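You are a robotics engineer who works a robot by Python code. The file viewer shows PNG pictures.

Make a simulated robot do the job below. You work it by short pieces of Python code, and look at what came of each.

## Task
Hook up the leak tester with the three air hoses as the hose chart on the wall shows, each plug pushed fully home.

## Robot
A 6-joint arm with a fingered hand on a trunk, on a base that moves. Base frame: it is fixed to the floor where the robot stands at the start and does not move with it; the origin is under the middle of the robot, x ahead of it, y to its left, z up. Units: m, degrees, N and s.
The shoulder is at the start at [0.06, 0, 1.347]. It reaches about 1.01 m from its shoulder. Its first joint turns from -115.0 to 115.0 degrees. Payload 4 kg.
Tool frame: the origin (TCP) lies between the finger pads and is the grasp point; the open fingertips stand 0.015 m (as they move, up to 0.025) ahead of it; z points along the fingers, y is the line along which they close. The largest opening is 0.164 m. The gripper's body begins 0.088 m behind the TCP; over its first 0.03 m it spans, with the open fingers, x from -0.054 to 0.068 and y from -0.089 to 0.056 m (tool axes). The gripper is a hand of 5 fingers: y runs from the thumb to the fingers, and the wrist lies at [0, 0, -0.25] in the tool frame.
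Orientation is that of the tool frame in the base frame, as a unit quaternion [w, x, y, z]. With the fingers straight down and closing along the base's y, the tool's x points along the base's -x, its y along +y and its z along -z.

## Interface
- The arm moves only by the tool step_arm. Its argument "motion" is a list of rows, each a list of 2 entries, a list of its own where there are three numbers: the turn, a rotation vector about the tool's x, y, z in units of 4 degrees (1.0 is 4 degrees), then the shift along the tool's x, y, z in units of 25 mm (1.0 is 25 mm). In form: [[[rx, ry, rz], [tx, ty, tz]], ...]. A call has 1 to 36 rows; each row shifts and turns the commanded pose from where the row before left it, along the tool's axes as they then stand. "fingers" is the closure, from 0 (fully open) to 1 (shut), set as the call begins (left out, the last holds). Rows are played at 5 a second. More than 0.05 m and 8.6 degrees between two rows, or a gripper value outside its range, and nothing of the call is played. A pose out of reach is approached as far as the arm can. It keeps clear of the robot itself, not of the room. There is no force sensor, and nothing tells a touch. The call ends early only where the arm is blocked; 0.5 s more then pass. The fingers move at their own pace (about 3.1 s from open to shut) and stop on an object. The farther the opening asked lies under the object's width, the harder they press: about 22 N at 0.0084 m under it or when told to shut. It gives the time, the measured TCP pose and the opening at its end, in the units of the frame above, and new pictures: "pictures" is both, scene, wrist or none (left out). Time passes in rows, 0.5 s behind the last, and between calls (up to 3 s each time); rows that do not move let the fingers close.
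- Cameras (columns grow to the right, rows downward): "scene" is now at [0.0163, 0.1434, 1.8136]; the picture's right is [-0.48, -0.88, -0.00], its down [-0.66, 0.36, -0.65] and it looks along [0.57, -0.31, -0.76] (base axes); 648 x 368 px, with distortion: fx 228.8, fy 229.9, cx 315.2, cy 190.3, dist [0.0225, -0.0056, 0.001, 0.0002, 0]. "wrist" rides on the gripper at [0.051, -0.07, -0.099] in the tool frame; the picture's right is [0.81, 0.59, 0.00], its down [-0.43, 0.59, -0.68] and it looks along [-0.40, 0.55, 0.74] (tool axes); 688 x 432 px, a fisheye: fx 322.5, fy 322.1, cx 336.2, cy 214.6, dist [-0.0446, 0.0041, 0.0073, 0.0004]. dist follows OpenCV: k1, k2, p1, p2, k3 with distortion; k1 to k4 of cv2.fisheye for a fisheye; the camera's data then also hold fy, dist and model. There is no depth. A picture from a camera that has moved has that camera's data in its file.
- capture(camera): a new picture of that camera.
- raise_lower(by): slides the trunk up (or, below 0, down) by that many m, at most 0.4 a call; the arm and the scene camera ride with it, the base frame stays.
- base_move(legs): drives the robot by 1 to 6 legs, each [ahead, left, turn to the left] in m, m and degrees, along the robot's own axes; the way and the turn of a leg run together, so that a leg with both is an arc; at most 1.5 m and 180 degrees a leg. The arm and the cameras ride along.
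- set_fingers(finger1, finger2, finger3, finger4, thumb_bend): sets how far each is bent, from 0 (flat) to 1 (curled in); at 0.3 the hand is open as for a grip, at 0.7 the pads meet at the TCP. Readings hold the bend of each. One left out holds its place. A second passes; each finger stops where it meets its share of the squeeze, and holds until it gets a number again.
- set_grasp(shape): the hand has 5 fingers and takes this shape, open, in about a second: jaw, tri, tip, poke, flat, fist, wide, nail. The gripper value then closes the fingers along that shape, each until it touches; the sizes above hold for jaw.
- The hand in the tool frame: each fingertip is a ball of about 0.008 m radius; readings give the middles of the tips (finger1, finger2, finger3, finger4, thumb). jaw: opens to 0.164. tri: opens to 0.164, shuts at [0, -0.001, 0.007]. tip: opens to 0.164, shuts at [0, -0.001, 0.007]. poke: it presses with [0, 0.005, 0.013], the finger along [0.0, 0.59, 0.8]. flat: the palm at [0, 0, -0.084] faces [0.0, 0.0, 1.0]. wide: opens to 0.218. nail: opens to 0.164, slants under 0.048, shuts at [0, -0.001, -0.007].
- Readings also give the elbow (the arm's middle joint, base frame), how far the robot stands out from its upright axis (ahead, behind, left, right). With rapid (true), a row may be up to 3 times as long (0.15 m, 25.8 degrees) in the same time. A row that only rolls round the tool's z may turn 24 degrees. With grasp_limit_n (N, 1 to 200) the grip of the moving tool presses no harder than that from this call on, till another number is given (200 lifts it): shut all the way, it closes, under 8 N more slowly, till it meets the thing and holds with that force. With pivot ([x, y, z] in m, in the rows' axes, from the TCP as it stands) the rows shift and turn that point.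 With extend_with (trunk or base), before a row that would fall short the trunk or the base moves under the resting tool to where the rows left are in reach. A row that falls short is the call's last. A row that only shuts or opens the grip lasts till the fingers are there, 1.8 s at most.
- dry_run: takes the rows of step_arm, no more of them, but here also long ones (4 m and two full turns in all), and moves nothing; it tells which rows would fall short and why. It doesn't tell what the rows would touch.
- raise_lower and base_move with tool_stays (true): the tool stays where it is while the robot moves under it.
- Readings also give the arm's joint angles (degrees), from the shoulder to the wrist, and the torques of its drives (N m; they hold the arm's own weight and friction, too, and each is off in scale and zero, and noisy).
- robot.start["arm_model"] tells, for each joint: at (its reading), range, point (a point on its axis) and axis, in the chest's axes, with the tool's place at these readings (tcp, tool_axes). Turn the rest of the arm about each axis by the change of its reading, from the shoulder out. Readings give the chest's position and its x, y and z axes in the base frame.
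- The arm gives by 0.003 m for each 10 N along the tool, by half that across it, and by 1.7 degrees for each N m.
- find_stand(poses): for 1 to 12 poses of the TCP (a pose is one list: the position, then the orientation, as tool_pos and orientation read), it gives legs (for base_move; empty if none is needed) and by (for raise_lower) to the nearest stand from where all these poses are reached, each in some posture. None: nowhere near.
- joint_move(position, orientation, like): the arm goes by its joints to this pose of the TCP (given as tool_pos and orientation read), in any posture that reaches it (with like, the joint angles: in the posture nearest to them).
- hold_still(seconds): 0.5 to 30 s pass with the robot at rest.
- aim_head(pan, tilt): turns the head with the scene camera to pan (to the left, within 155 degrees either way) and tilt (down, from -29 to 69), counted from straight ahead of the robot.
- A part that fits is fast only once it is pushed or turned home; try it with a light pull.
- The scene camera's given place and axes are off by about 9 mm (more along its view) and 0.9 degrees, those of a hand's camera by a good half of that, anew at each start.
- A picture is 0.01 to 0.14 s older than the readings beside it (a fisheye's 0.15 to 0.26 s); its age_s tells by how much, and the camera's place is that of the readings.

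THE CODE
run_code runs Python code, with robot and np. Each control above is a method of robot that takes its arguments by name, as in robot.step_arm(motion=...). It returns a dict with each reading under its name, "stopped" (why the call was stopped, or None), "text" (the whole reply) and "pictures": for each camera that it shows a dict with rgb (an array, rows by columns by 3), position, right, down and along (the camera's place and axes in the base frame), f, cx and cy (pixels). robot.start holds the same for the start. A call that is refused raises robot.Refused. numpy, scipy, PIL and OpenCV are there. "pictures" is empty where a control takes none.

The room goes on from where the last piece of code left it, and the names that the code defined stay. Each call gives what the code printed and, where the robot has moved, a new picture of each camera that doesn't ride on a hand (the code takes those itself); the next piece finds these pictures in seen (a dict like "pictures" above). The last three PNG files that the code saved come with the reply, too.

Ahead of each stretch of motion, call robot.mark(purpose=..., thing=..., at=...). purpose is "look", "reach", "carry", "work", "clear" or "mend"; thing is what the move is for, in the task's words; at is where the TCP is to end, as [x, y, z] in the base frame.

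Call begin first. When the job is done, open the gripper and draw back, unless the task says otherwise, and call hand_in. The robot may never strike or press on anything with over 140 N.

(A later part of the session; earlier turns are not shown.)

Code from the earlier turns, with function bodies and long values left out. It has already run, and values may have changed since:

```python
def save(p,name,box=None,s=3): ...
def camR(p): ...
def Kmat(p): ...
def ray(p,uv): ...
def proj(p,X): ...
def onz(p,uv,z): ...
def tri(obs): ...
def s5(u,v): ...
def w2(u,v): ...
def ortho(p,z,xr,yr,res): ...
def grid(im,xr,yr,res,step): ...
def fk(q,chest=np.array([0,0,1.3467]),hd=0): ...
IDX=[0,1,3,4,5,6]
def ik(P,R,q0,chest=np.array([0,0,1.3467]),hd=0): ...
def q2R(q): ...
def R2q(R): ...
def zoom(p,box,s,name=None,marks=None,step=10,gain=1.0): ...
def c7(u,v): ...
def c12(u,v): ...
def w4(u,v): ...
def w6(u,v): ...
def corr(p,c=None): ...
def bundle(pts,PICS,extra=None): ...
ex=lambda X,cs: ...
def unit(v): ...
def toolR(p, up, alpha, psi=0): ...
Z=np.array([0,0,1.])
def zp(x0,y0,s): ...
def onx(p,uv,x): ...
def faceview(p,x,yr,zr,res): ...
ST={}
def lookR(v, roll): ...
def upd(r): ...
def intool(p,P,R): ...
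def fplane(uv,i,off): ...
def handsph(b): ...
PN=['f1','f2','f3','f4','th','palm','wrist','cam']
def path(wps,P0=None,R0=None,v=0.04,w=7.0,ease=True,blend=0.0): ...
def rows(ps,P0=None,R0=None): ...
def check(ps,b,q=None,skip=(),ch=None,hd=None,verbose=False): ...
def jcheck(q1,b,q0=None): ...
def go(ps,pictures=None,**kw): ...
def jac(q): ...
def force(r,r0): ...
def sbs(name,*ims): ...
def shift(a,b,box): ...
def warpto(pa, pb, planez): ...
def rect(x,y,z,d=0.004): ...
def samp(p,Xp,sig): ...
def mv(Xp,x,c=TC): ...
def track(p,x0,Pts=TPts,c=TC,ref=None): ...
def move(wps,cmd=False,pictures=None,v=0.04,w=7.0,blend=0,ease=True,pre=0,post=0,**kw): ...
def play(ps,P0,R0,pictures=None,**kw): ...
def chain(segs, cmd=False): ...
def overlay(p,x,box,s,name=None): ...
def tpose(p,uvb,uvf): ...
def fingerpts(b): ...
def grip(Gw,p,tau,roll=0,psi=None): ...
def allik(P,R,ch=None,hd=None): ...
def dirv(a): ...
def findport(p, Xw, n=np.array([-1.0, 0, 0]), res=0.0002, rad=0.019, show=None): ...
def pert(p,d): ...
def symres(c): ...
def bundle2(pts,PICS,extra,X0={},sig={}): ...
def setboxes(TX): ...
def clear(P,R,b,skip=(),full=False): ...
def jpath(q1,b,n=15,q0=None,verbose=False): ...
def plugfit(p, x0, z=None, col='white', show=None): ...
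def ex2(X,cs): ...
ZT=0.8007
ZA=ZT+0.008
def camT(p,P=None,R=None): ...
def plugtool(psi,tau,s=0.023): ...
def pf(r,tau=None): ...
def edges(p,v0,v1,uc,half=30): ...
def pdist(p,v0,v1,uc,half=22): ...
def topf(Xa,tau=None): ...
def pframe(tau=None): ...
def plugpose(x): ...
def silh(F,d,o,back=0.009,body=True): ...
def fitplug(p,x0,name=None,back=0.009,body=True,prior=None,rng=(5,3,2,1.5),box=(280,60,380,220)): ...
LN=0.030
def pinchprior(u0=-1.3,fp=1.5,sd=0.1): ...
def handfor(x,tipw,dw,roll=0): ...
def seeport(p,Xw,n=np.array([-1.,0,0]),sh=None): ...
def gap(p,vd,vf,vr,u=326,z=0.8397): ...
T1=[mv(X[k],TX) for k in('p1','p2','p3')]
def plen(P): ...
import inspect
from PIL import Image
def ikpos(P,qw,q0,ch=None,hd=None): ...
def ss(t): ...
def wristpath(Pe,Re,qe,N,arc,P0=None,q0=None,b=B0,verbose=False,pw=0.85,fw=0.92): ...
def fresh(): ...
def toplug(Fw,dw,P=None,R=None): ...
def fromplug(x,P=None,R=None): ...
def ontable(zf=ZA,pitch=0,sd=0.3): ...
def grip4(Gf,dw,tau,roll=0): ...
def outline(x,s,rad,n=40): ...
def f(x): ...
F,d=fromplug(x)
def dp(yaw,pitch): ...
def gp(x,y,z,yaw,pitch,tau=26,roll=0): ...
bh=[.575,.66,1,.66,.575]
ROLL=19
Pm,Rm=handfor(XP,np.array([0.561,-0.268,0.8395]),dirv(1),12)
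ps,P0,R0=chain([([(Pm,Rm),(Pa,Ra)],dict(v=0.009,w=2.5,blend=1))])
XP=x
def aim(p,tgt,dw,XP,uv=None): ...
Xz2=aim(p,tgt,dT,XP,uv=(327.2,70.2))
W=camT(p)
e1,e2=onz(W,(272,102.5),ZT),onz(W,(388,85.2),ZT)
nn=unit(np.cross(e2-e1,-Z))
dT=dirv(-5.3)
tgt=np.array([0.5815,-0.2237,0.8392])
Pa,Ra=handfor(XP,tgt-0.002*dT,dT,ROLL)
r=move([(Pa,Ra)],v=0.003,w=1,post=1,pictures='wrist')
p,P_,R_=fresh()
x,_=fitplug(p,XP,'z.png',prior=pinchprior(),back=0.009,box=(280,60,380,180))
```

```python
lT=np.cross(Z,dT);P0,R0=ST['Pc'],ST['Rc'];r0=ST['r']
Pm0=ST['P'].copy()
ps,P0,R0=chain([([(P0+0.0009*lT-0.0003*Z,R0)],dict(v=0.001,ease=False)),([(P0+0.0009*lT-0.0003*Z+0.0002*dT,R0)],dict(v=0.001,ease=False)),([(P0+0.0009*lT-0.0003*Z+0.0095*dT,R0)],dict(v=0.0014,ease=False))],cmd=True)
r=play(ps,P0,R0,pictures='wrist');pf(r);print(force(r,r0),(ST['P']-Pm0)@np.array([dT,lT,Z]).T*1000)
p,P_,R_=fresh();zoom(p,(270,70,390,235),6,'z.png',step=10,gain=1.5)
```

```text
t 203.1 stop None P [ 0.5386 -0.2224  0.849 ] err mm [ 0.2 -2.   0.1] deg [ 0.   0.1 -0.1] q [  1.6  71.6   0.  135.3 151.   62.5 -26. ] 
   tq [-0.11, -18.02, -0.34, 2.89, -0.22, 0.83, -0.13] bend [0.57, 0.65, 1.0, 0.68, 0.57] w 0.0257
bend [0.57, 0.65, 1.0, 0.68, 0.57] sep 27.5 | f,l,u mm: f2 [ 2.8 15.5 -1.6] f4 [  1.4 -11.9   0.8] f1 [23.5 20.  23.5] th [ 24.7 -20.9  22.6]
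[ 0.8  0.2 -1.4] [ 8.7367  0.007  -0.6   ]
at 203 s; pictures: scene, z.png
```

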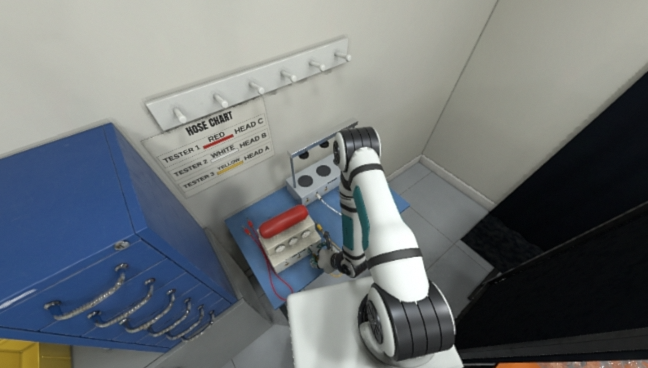

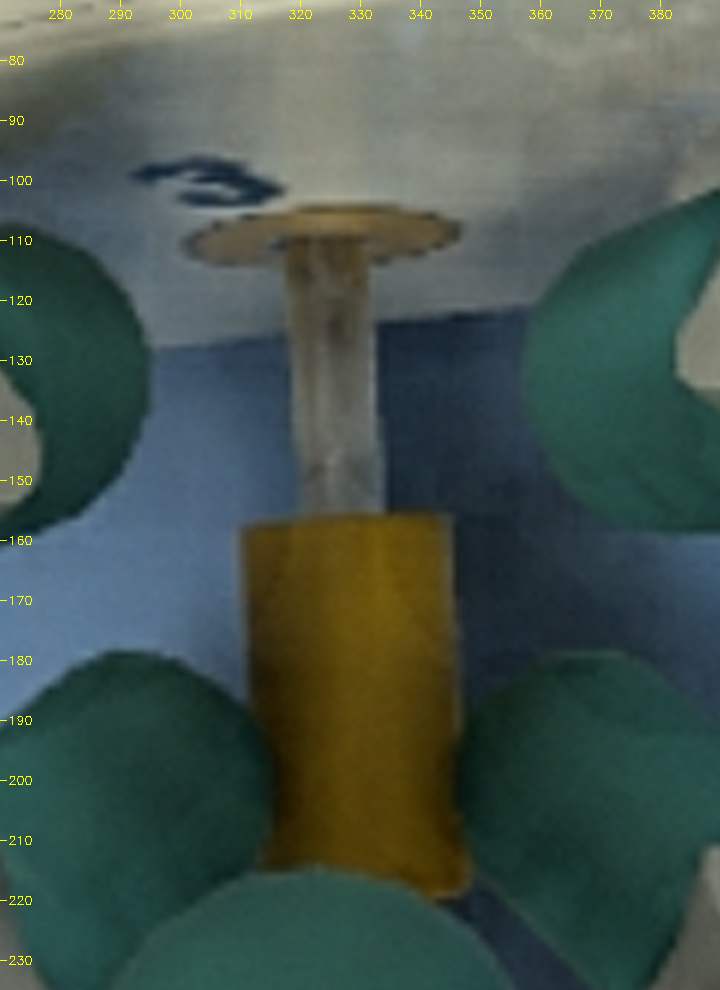

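```python
r=move([(ST['Pc']+0.004*dT+0.0005*lT,ST['Rc'])],cmd=True,v=0.0013,ease=False,pictures='wrist');pf(r);print(force(r,r0),clear(ST['P'],ST['R'],bh,full=True))
p,P_,R_=fresh();zoom(p,(270,70,390,235),6,'z.png',step=10,gain=1.5)
a=robot.capture(camera='scene');p1=a['pictures']['scene'];zoom(p1,(270,200,380,300),9,'s.png',step=10)
```

```text
t 204.2 stop None P [ 0.5416 -0.2213  0.8501] err mm [-0.8 -1.   1.2] deg [ 0.2  0.1 -0. ] q [  1.2  71.4   0.  135.  151.2  62.1 -25.5] 
   tq [-0.04, -19.18, -0.46, 1.59, -0.23, 1.18, -0.13] bend [0.57, 0.65, 1.0, 0.68, 0.57] w 0.0257
bend [0.57, 0.65, 1.0, 0.68, 0.57] sep 28.0 | f,l,u mm: f2 [ 1.3 15.7 -2.1] f4 [  0.3 -12.2   0.4] f1 [23.5 20.  23.5] th [ 24.7 -20.9  22.6]
[ 3.2 -0.  -1.9] {'table': (0.0279, 'f2'), 'tlow': (0.0021, 'th')}
at 204 s; pictures: scene, z.png, s.png
```

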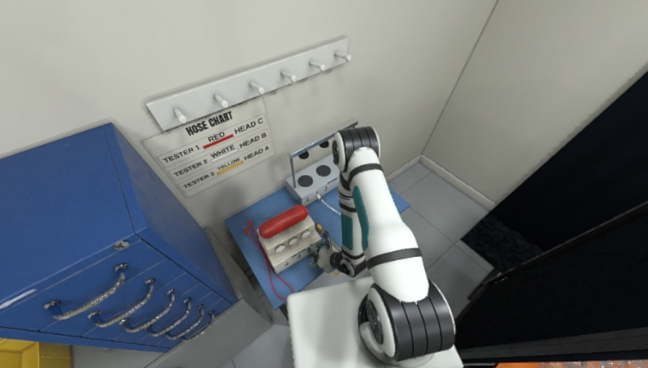

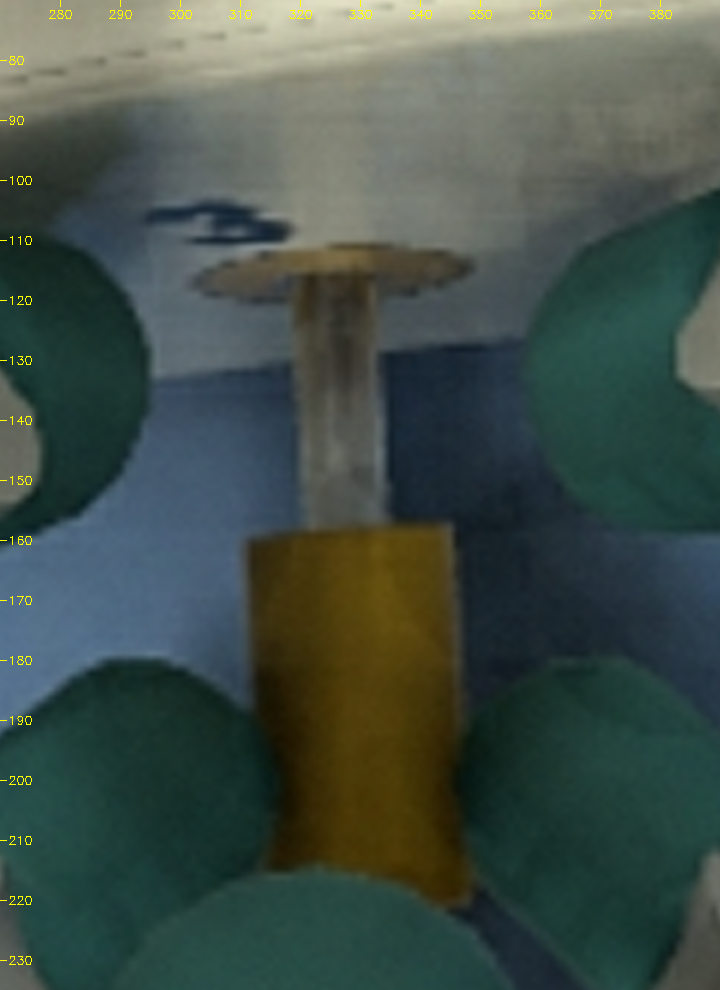

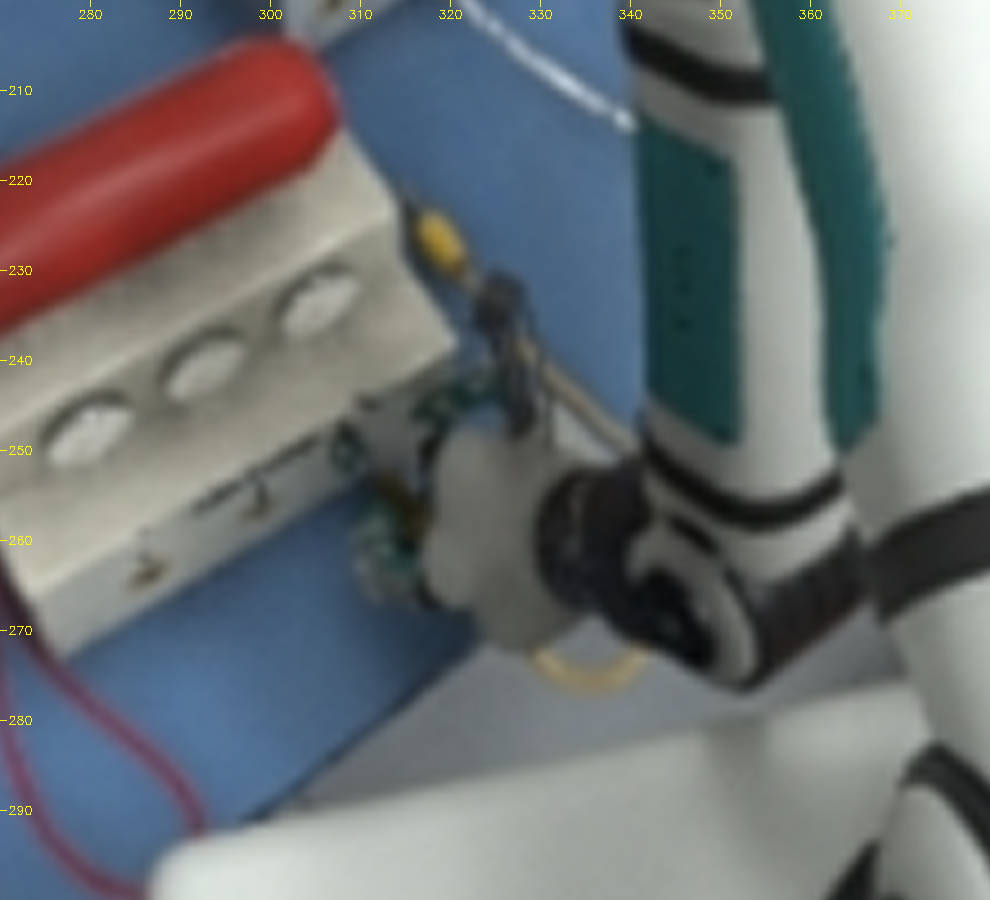

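```python
Gt,_=pframe()
def Gof(P=None,R=None):return (ST['P'] if P is None else P)+(ST['R'] if R is None else R)@Gt
print('G now',Gof(),((Gof()-tgt)@np.array([dT,lT,Z]).T*1000).round(1))
r=upd(robot.set_fingers(finger1=.635,finger2=.635,finger4=.635,thumb_bend=.635))
Gw=tgt-(0.0195+0.0365)*dT+[0,0,0.0005]
Pb=Gw-ST['R']@Gt
robot.mark(purpose='work',thing='yellow plug: fingertips behind its shoulder',at=Pb.tolist())
r=move([(Pb,ST['R'])],v=0.005,post=1,pictures='wrist');pf(r)
print(((Gof()-tgt)@np.array([dT,lT,Z]).T*1000).round(1))
zoom(r['pictures']['wrist'],(260,50,400,235),5.5,'z.png',step=10,gain=1.5)
```

```text
G now [ 0.5419 -0.2186  0.8421] [-39.9   1.4   2.9]
t 206.9 stop None P [ 0.5257 -0.2209  0.8479] err mm [0.3 0.3 0.1] deg [0. 0. 0.] q [  3.5  72.8   0.  136.3 150.3  63.9 -28. ] 
   tq [-0.37, -17.84, -0.22, 3.33, -0.27, 0.86, -0.18] bend [0.63, 0.63, 1.0, 0.63, 0.63] w 0.0116
bend [0.63, 0.63, 1.0, 0.63, 0.63] sep 41.7 | f,l,u mm: f2 [-1.6 21.3 -0.6] f4 [ -1.1 -20.4  -1.1] f1 [17.2 13.8 16.2] th [ 17.  -12.1  15.5]
[-55.8   0.3   0.6]
at 207 s; pictures: scene, z.png
```

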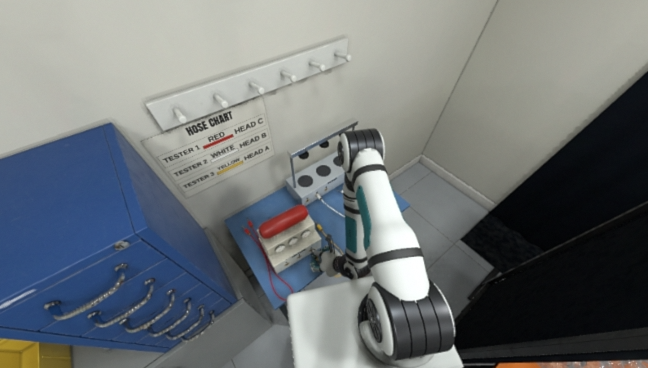

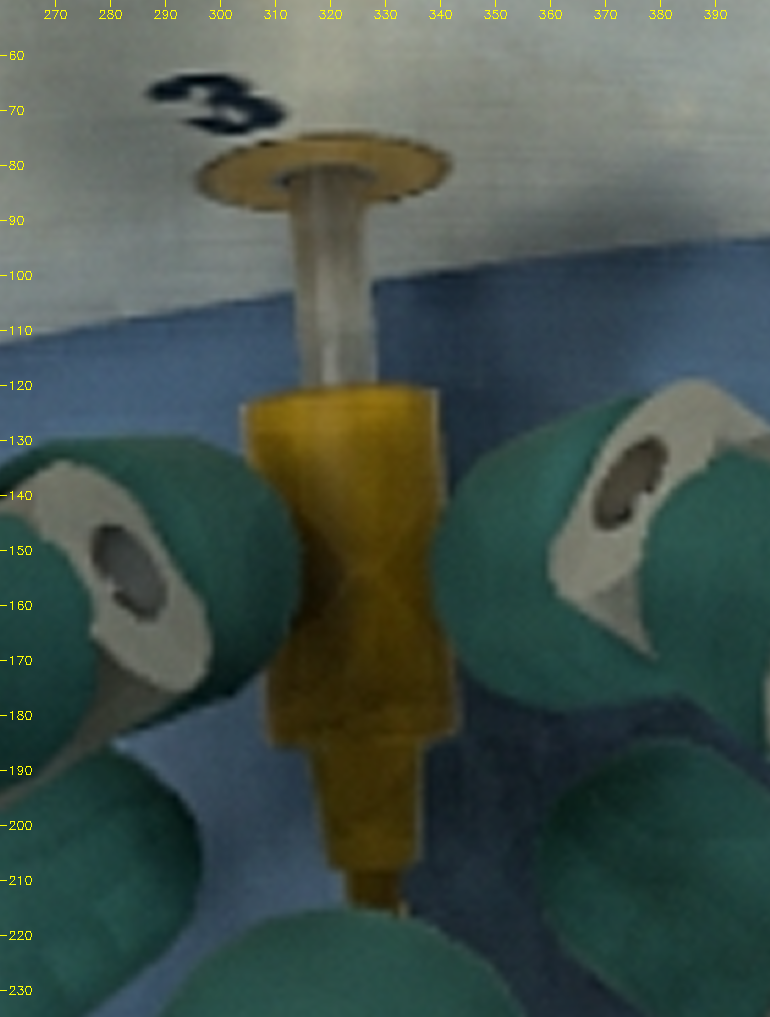

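```python
robot.mark(purpose='work',thing='yellow plug: push home in tester port 3',at=(ST['P']+0.023*dT).tolist())
r=upd(robot.step_arm(motion=[[[0,0,0],[0,0,0]]],grasp_limit_n=200))
r=upd(robot.set_fingers(finger2=.70,finger4=.70));pf(r);r0=r
def rel():return ((Gof()-tgt)@np.array([dT,lT,Z]).T*1000).round(1)
r=move([(ST['Pc']+0.027*dT,ST['Rc'])],cmd=True,v=0.003,pictures='wrist');pf(r);print(force(r,r0),rel())
p,P_,R_=fresh();zoom(p,(260,80,400,235),6,'z.png',step=10,gain=1.8)
```

```text
bend [0.63, 0.68, 1.0, 0.67, 0.63] sep 20.1 | f,l,u mm: f2 [2.5 9.5 0.3] f4 [  3.8 -10.6  -0.3] f1 [17.2 13.8 16.2] th [ 17.  -12.1  15.5]
t 211.0 stop None P [ 0.5437 -0.223   0.8513] err mm [-8.6  0.7  3.5] deg [0.3 0.5 0.1] q [  1.1  70.7   0.  134.9 150.8  60.9 -24.9] 
   tq [-0.93, -21.79, -0.33, -5.17, -0.1, 2.6, -0.19] bend [0.63, 0.67, 1.0, 0.68, 0.63] w 0.0115
bend [0.63, 0.67, 1.0, 0.68, 0.63] sep 20.6 | f,l,u mm: f2 [ 0.3 11.4 -0.1] f4 [-0.6 -9.1 -0.9] f1 [17.2 13.8 16.2] th [ 17.  -12.1  15.5]
[14.8  1.2 -9.8] [-37.7  -0.    4.1]
at 211 s; pictures: scene, z.png
```

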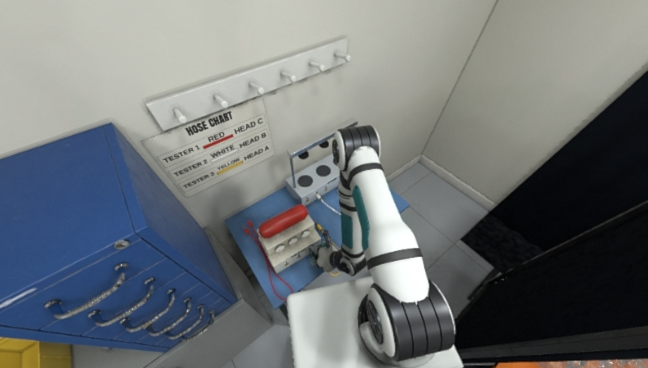

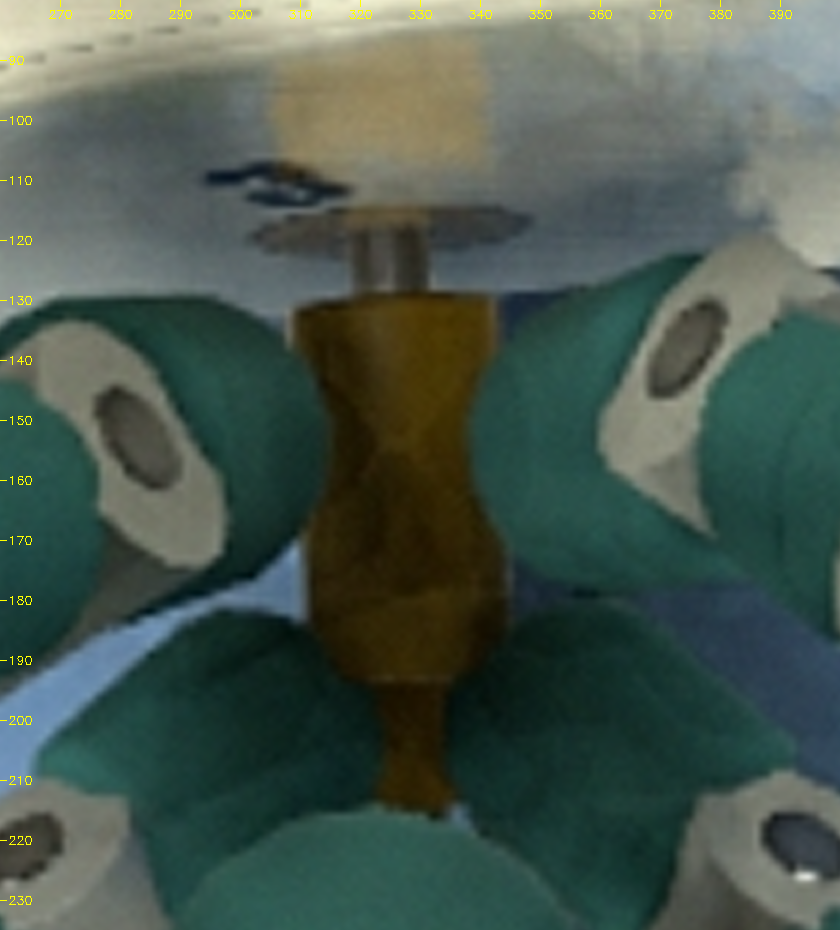

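```python
r=move([(ST['Pc']+0.0075*dT-0.0025*Z,ST['Rc'])],cmd=True,v=0.0025,ease=False,post=1,pictures='wrist');pf(r);print(force(r,r0),rel())
p,P_,R_=fresh();zoom(p,(260,80,400,235),6,'z.png',step=10,gain=1.8)
```

```text
t 212.5 stop None P [ 0.5461 -0.2216  0.8484] err mm [-13.7   2.8   3.1] deg [ 0.4  0.9 -0. ] q [  0.4  70.7   0.  134.2 151.1  59.9 -24.1] 
   tq [-1.0, -26.13, -0.36, -9.85, -0.17, 4.32, -0.22] bend [0.63, 0.67, 1.0, 0.69, 0.63] w 0.0115
bend [0.63, 0.67, 1.0, 0.69, 0.63] sep 19.9 | f,l,u mm: f2 [ 3.3 10.9  1.2] f4 [ 1.9 -9.   0.9] f1 [17.2 13.8 16.2] th [ 17.  -12.1  15.5]
[23.5  1.1 -9.5] [-35.5   1.6   1.2]
at 212 s; pictures: scene, z.png
```

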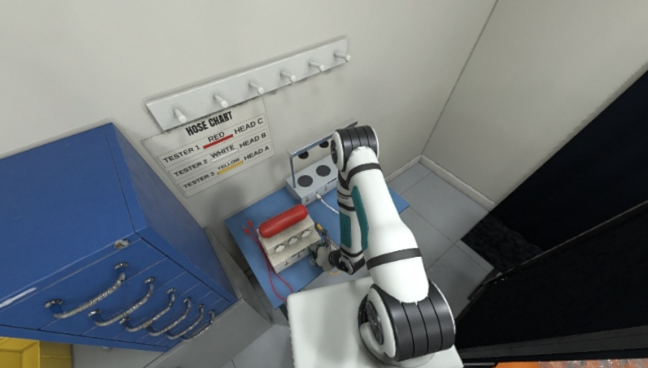

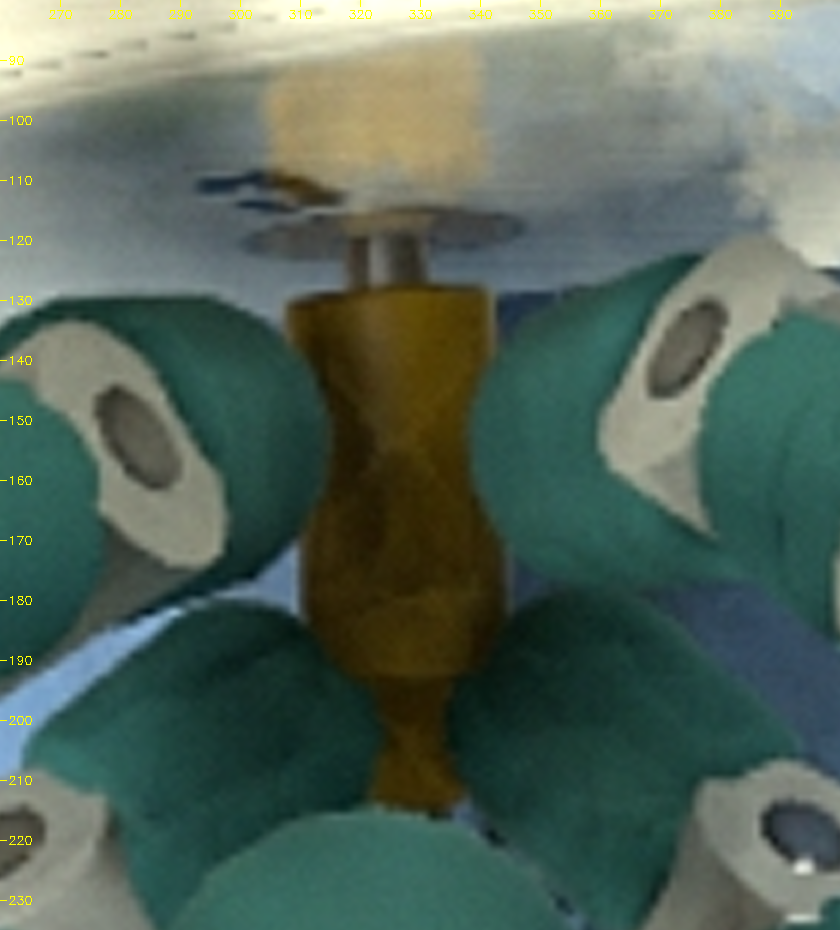

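```python
S=handsph([.63,.67,1,.69,.63]);C0=S[:,:3]@ST['R'].T+ST['P'];o=(C0-tgt)@np.array([dT,lT,Z]).T
for k in range(8):
    m=S[:,4]==k;j=np.argmax(o[m,0]+S[m,3]);print(PN[k],(o[m][j]*1000).round(1),'front',round((o[m][j][0]+S[m][j][3])*1000,1))
print(clear(ST['P'],ST['R'],[.63,.67,1,.69,.63],full=True))
Image.fromarray(p['rgb']).resize((1376,864),Image.LANCZOS).save('w.png')
a=robot.capture(camera='scene');p1=a['pictures']['scene'];zoom(p1,(250,195,380,300),8,'s.png',step=10)
```

```text
f1 [-17.3 -16.7   9.5] front -9.1
f2 [-35.8 -11.6  -3.1] front -27.6
f3 [-46.6 -16.6  56.4] front -38.4
f4 [-34.1  10.5   6.3] front -25.9
th [-15.6   8.7  18.2] front -7.4
palm [-61.  -20.9 113.2] front -48.0
wrist [-124.3  -35.   125.3] front -76.3
cam [-24.1 -48.8 146.2] front -0.1
{'table': (0.0272, 'f2'), 'tlow': (0.0051, 'th')}
at 212 s; pictures: w.png, s.png
```

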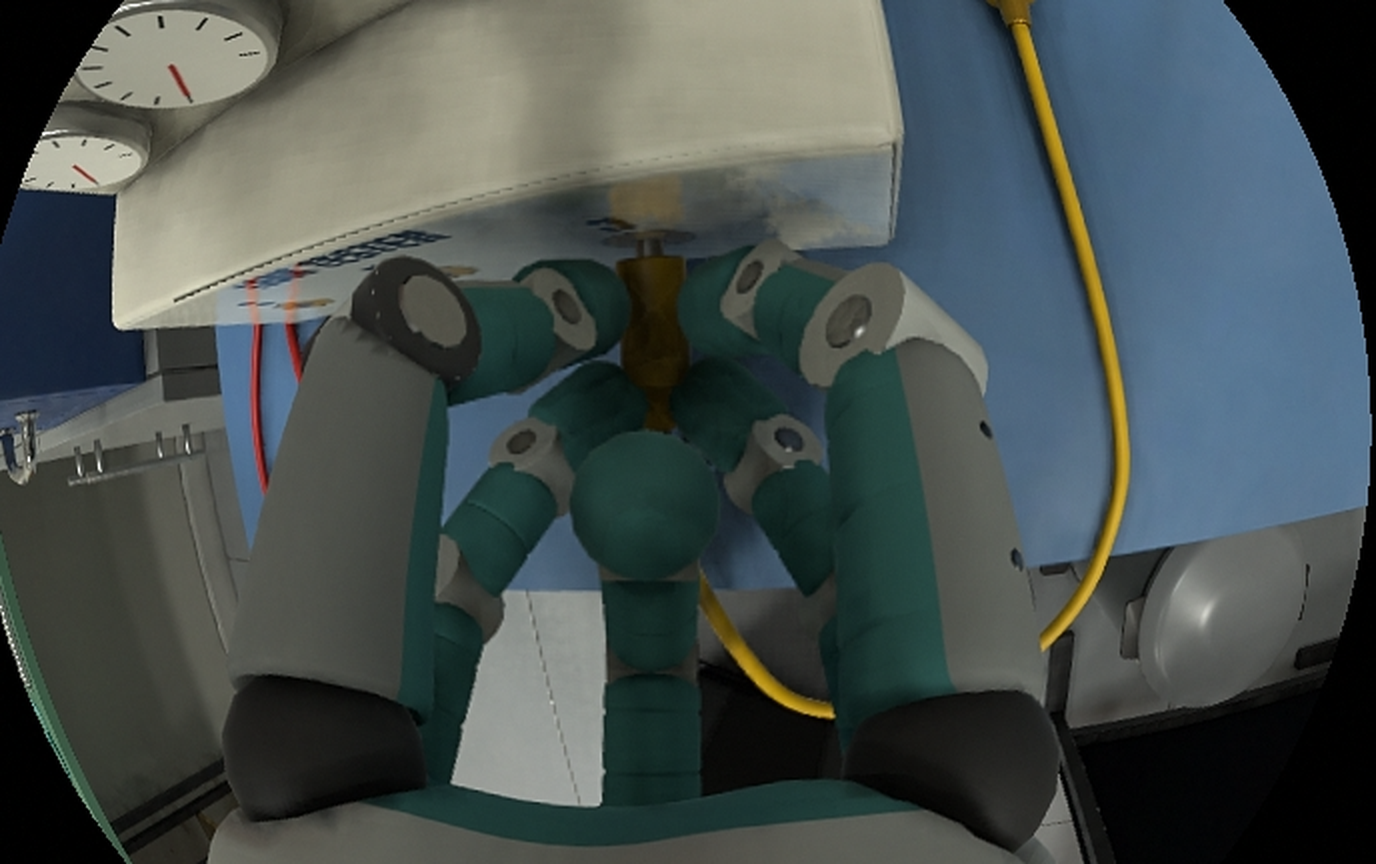

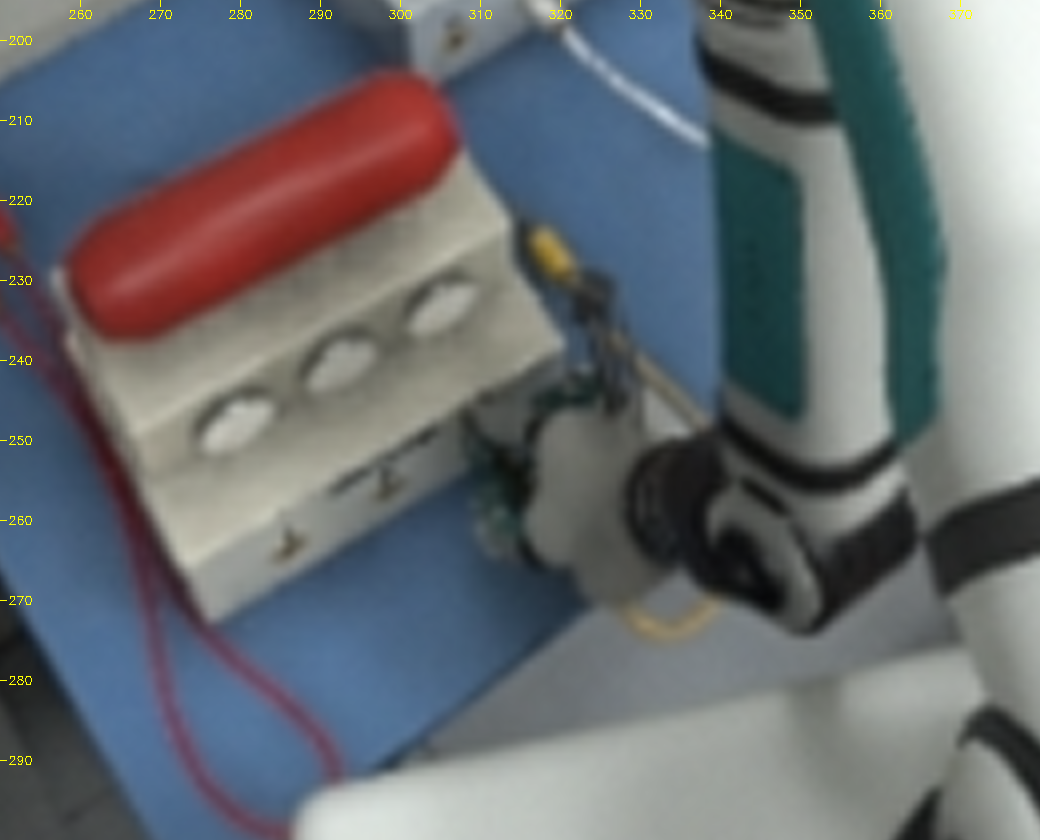

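```python
r=move([(ST['Pc']+0.001*dT+0.004*Z+0.0008*lT,ST['Rc'])],cmd=True,v=0.0015,ease=False,post=1,pictures='wrist');pf(r);print(force(r,r0),rel())
p,P_,R_=fresh();zoom(p,(260,80,400,235),6,'z.png',step=10,gain=1.8)
```

```text
t 213.5 stop None P [ 0.5465 -0.2209  0.85  ] err mm [-14.3   2.8   0.7] deg [ 0.2  1.1 -0.2] q [  0.   70.2   0.  134.5 151.6  59.7 -23.8] 
   tq [-2.3, -28.3, -0.28, -9.65, -0.62, 4.91, -0.2] bend [0.63, 0.67, 1.0, 0.69, 0.63] w 0.0115
bend [0.63, 0.67, 1.0, 0.69, 0.63] sep 19.7 | f,l,u mm: f2 [ 3.8 11.3  0.1] f4 [ 2.3 -8.3  0.3] f1 [17.2 13.8 16.2] th [ 17.  -12.1  15.5]
[24.4  3.3 -5.8] [-35.2   2.3   2.8]
at 214 s; pictures: scene, z.png
```

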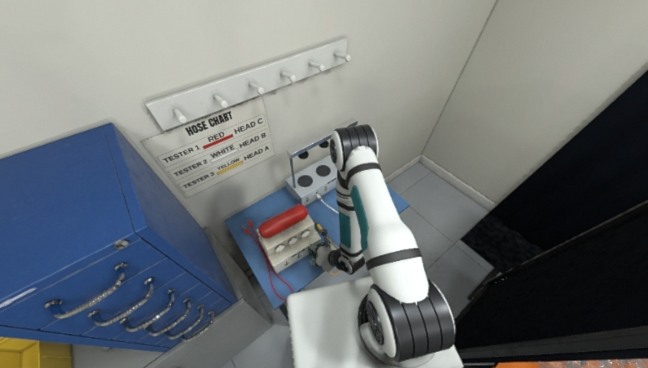

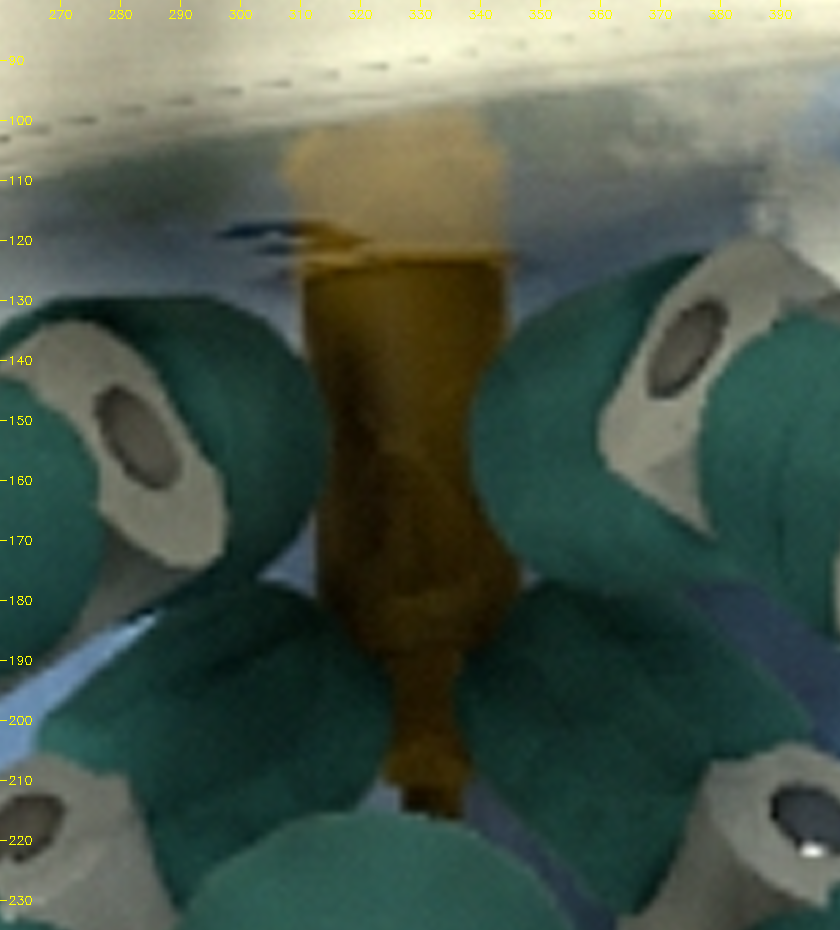

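```python
robot.mark(purpose='work',thing='yellow plug in tester port 3: light pull',at=(ST['P']-0.008*dT).tolist())
r=move([(ST['Pc']-0.023*dT-0.001*Z,ST['Rc'])],cmd=True,v=0.004,post=1,pictures='wrist');pf(r);print(force(r,r0),rel())
p,P_,R_=fresh();zoom(p,(260,70,400,235),6,'z.png',step=10,gain=1.8)
```

```text
t 215.6 stop None P [ 0.5376 -0.2203  0.8477] err mm [-0.3  1.3 -0.6] deg [0. 0. 0.] q [  1.7  72.1   0.  135.4 151.1  63.  -26.4] 
   tq [0.75, -17.83, -0.29, 3.04, -0.39, 1.1, -0.22] bend [0.63, 0.68, 1.0, 0.69, 0.63] w 0.0115
bend [0.63, 0.68, 1.0, 0.69, 0.63] sep 18.8 | f,l,u mm: f2 [3.1 9.9 2. ] f4 [ 3.4 -9.   1.8] f1 [17.2 13.8 16.2] th [ 17.  -12.1  15.5]
[-1.7 -0.4  1.2] [-44.    2.    0.4]
at 216 s; pictures: scene, z.png
```

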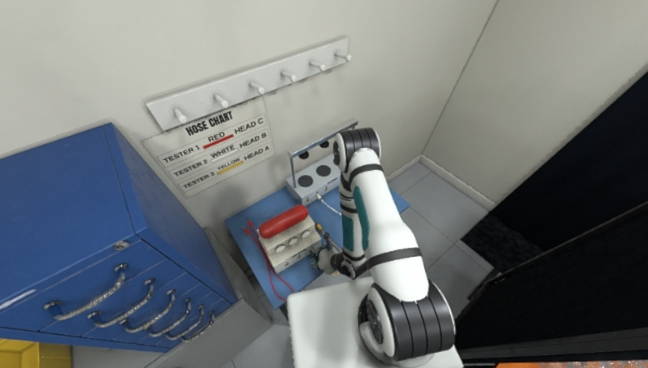

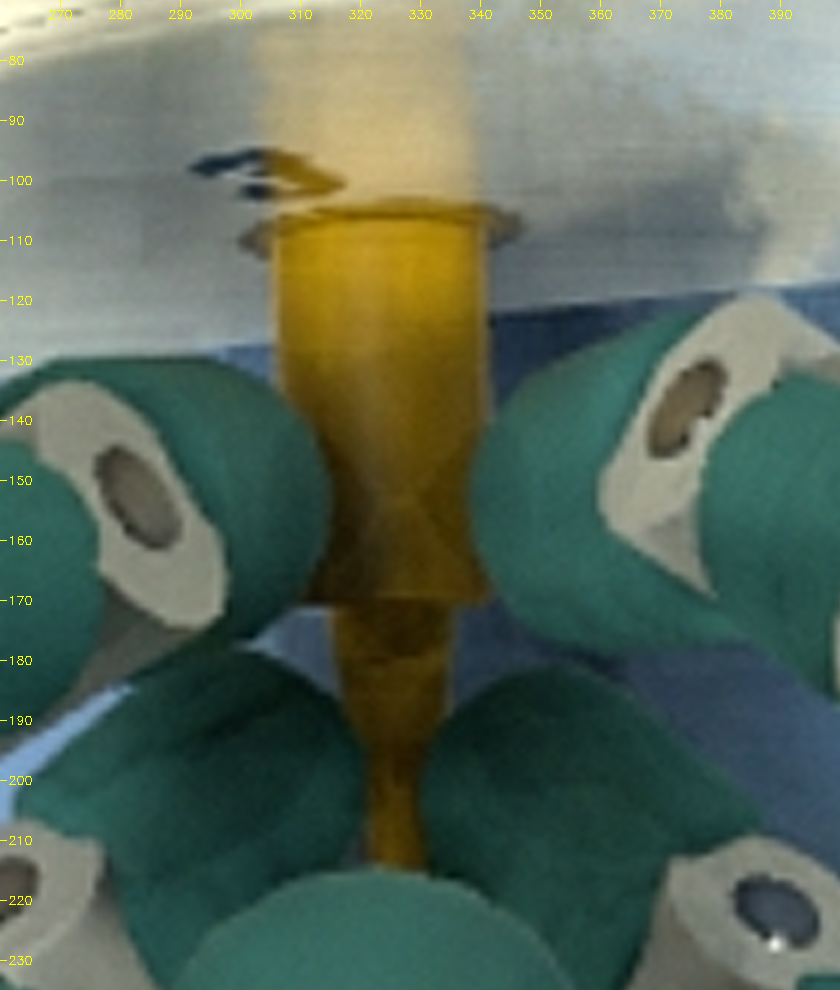

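```python
a=robot.capture(camera='scene');p1=a['pictures']['scene'];zoom(p1,(295,205,345,255),18,'s.png',step=5)
Image.fromarray(p['rgb']).resize((1376,864),Image.LANCZOS).save('w.png')
print(track(p1,ST['TX']))
```

```text
[ -9.1 189.5  -4.9]
at 216 s; pictures: s.png, w.png
```

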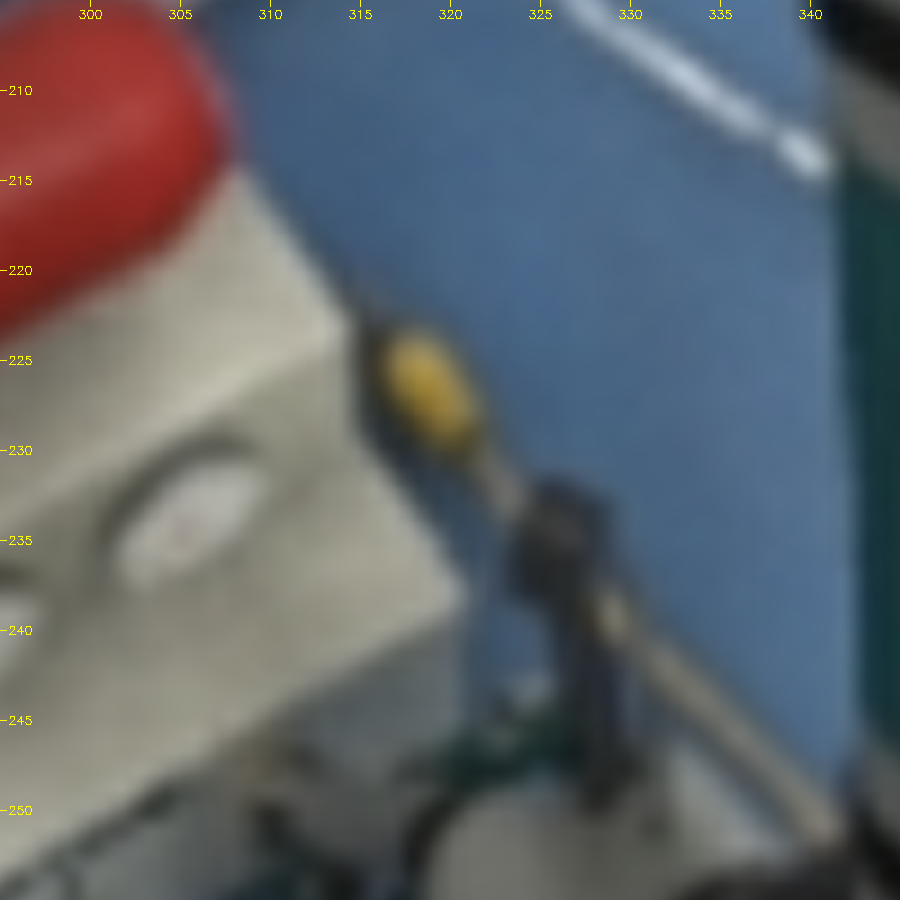

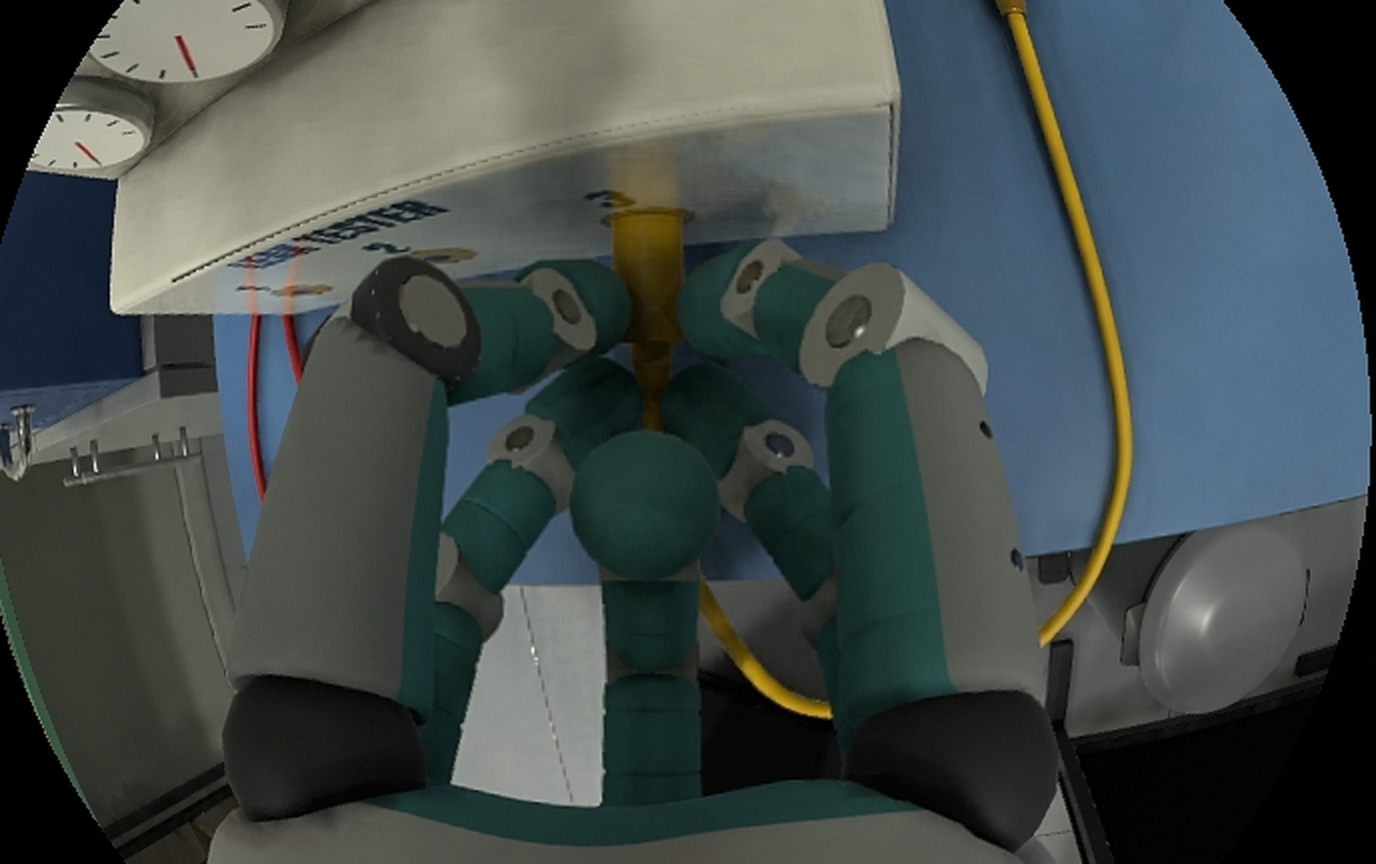

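```python
setboxes([-9.1,189.5,-5.0])
W=corr(p)
for n,u,z in [('ferr end',(1013,12),ZA),('hose',(1037,90),ZT+.005),('hose',(1080,210),ZT+.003),('corner',(893,229),ZT)]:print(n,onz(W,np.array(u)/2,z))
W=corr(p1);print(onz(W,(319,226.6),ZA),onz(W,(315,221),ZA),onz(W,(323,232.5),ZA))
G2=np.array([0.652,-0.328,ZA+0.001])
for yaw in (10,15,20,25):
  for roll in (0,5):
    P,R=grip(G2,dirv(yaw),43,roll)
    print(yaw,roll,[clear(P,R,[f,.64,1,.64,f],skip=('table',)) for f in(.6,.635)],[list(map(int,q[IDX])) for q in allik(P,R) if q[5]>0],ik(P,R,ST['q'],ST['ch'],ST['hd']))
```

```text
ferr end [ 0.6337 -0.3266  0.8087]
hose [ 0.6091 -0.3267  0.8057]
hose [ 0.5739 -0.3308  0.8037]
corner [ 0.5743 -0.2763  0.8007]
[ 0.6597 -0.33    0.8087] [ 0.6961 -0.3332  0.8087] [ 0.6233 -0.326   0.8087]
10 0 [(-0.0012, 'tlow', 'f4'), (-0.0012, 'tlow', 'f4')] [[9, 74, 114, 141, 49, -43]] (array([  8.5311,  73.7534,   0.    , 114.1588, 141.2964,  48.9594, -43.2092]), np.float64(7.452600545038342e-14))
10 5 [(0.0012, 'tlow', 'f4'), (0.0012, 'tlow', 'f4')] [[11, 74, 112, 134, 47, -35]] (array([ 10.5368,  73.8204,   0.    , 112.4467, 133.5717,  47.3717, -35.2789]), np.float64(2.5592967230391477e-13))
15 0 [(0.002, 'tlow', 'th'), (0.0034, 'tlow', 'f4')] [[10, 74, 113, 134, 47, -43]] (array([ 10.2581,  73.7029,   0.    , 112.6561, 134.2404,  47.2525, -42.6398]), np.float64(2.571339663164238e-13))
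15 5 [(0.0057, 'tlow', 'f4'), (0.0057, 'tlow', 'f4')] [[12, 74, 111, 126, 46, -34]] (array([ 11.9646,  73.8248,   0.    , 110.7177, 126.29  ,  45.8048, -33.9961]), np.float64(8.808921807571285e-13))
20 0 [(0.0027, 'tlow', 'th'), (0.0068, 'tlow', 'th')] [[12, 74, 111, 127, 46, -41]] (array([ 11.7111,  73.7036,   0.    , 110.956 , 126.9755,  45.6804, -41.4191]), np.float64(3.0245390867886766e-13))
20 5 [(0.0084, 'tlow', 'th'), (0.0104, 'tlow', 'f4')] [[13, 74, 109, 119, 44, -32]] (array([ 13.1225,  73.8957,   0.    , 108.8066, 118.811 ,  44.4906, -32.1069]), np.float64(2.3430095824527275e-13))
25 0 [(0.0037, 'tlow', 'th'), (0.0077, 'tlow', 'th')] [[13, 74, 109, 120, 44, -40]] (array([ 12.8954,  73.769 ,   0.    , 109.073 , 119.5081,  44.3496, -39.5867]), np.float64(2.5031067254193208e-11))
25 5 [(0.0091, 'tlow', 'th'), (0.0128, 'tlow', 'th')] [[14, 74, 107, 111, 44, -30]] (array([ 14.0231,  74.0437,   0.    , 106.7282, 111.1817,  43.5161, -29.7012]), np.float64(1.0723458307890641e-13))
at 216 s; pictures: none, as the robot has not moved
```

```python
robot.mark(purpose='clear',thing='yellow plug in tester port 3',at=(ST['P']+[-0.005,0,0.04]).tolist())
r=upd(robot.set_fingers(finger1=.62,finger2=.63,finger4=.63,thumb_bend=.62))
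b2=[.62,.63,1,.63,.62]
Ph,Rh=grip([0.652,-0.332,ZA+0.022],dirv(18),43)
P0,R0=ST['P'].copy(),ST['R'].copy()
wps=[(P0+[-0.004,-0.008,0.032],R0),grip([0.535,-0.29,0.885],dirv(5),43,10),grip([0.585,-0.342,0.868],dirv(14),43,3),(Ph,Rh)]
ps,P0,R0=chain([(wps,dict(v=0.016,w=4,blend=2))]);check(ps,b2)
robot.mark(purpose='reach',thing='second yellow plug',at=Ph.tolist())
r=play(ps+[ps[-1]],P0,R0,pictures='wrist',grasp_limit_n=12)
p,P_,R_=fresh();print(P_-ST['P'])
zoom(p,(220,20,440,260),4,'z.png',step=20,gain=1.4)
```

```text
n 17 ikerr 0.0 dq 4 qend [ 12.  70.   0. 114. 129.  46. -41.] clear (0.009, 'tlow', 'f4', 16)
t 220.9 stop None P [ 0.6498 -0.3339  0.8412] err mm [-1.3 -1.6  2. ] deg [-0.1  0.  -0.3] q [ 11.7  69.9   0.  114.6 129.1  45.8 -41.1] 
   tq [-0.28, -21.23, -0.32, -0.85, -0.01, 1.01, -0.17] bend [0.62, 0.63, 1.0, 0.63, 0.62] w 0.0138
[-0.0001  0.0012 -0.0022]
at 221 s; pictures: scene, z.png
```

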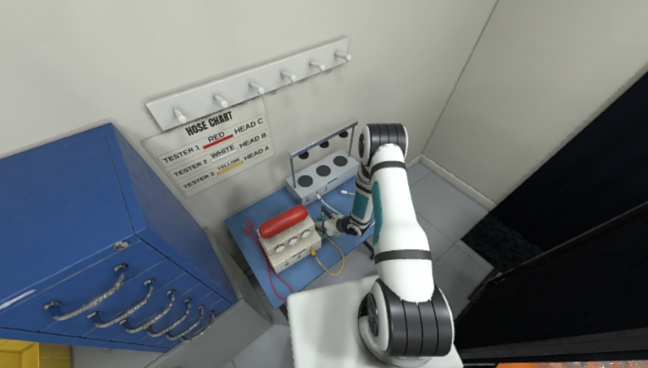

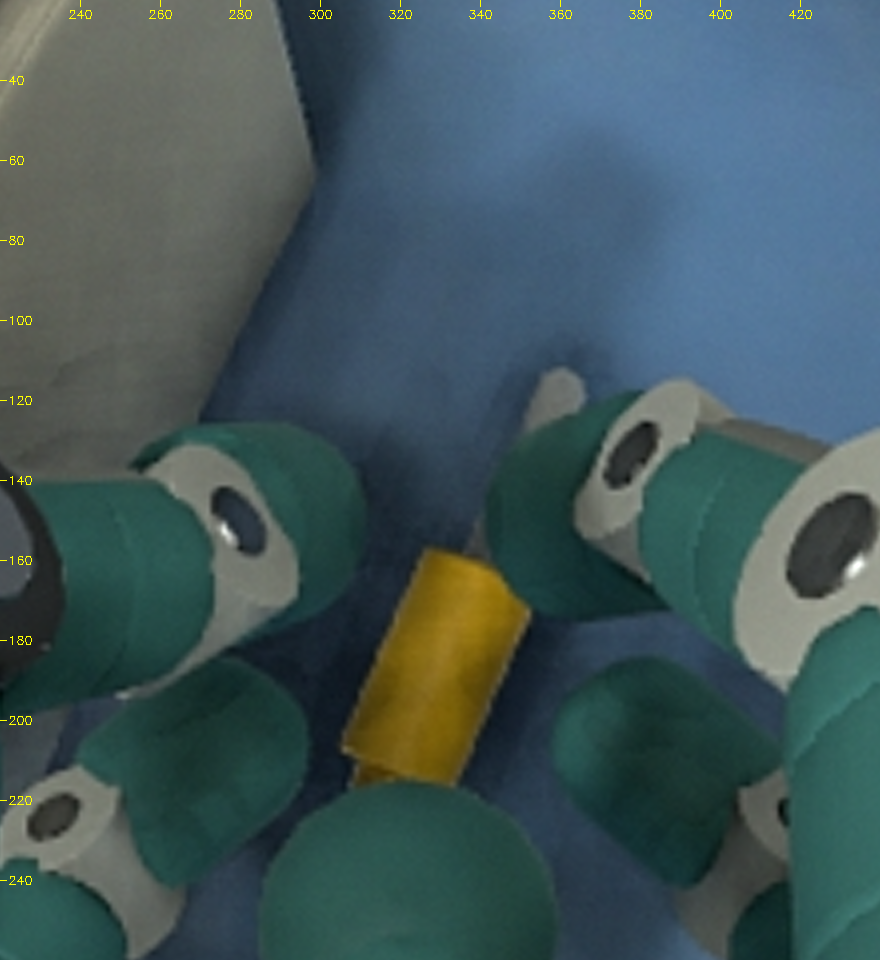

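```python
ST['P']=0.5*(ST['P']+P_)
W=camT(p)
c=[onz(W,u,ZA) for u in [(326.3,157.5),(352.8,173),(305.5,207.5),(361,113)]];print(c)
Fw=0.5*(c[0]+c[1]);dd=unit(c[0]-c[2]+c[3]-Fw);print(Fw,np.degrees(np.arctan2(dd[1],dd[0])),np.linalg.norm(c[0]-c[1]),np.linalg.norm(c[0]-c[2]))
for u in [(298,64),(271,122)]:print(onz(W,u,ZT))
for yaw in (12,14,16):
    P,R=grip(Fw-0.017*dd+[0,0,0.001],dirv(yaw),43,1);print(yaw,clear(P,R,b2,full=True))
```

```text
[array([ 0.6738, -0.3249,  0.8087]), array([ 0.6703, -0.3405,  0.8087]), array([ 0.6458, -0.3228,  0.8087]), array([ 0.703 , -0.3349,  0.8087])]
[ 0.6721 -0.3327  0.8087] -4.17950813277767 0.01596692828264993 0.02813760469779991
[ 0.7247 -0.2903  0.8007]
[ 0.6855 -0.2881  0.8007]
12 {'table': (-0.0011, 'f2'), 'tlow': (0.003, 'f4'), 'tup': (0.0151, 'th')}
14 {'table': (-0.0011, 'f2'), 'tlow': (0.0048, 'f4'), 'tup': (0.0153, 'th')}
16 {'table': (-0.0011, 'f2'), 'tlow': (0.0067, 'f4'), 'tup': (0.0155, 'th')}
at 221 s; pictures: none, as the robot has not moved
```

```python
Pg,Rg=grip(Fw-0.018*dd+[0,0,0.0012],dirv(13),43)
robot.mark(purpose='reach',thing='second yellow plug',at=Pg.tolist())
r0=ST['r'];r=move([(Pg+[0,0,0.006],Rg),(Pg,Rg)],v=0.005,w=2,post=1,pictures='wrist');pf(r);print(force(r,r0));print((ST['R']@np.array(r['fingertips']).T).T+ST['P'])
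zoom(r['pictures']['wrist'],(250,70,410,250),5,'z.png',step=20,gain=1.6)
```

```text
t 222.7 stop None P [ 0.6531 -0.3331  0.818 ] err mm [-0.1 -1.5 -0.4] deg [0.  0.2 0.4] q [  9.8  73.3   0.  112.8 135.9  47.1 -42.1] 
   tq [0.22, -20.46, -0.23, -0.77, -0.09, 0.65, -0.14] bend [0.62, 0.64, 1.0, 0.63, 0.62] w 0.0138
bend [0.62, 0.64, 1.0, 0.63, 0.62] sep 41.1 | f,l,u mm: f2 [-1.7 19.8  0. ] f4 [ -1.7 -21.3  -0.6] f1 [18.2 14.1 16.7] th [ 18.5 -14.3  16.8]
[-0.6 -0.5 -1.3]
[[ 0.675  -0.3423  0.8262]
 [ 0.6569 -0.3526  0.8095]
 [ 0.6372 -0.3367  0.8662]
 [ 0.6473 -0.3126  0.8089]
 [ 0.6687 -0.3147  0.8263]]
at 223 s; pictures: scene, z.png
```

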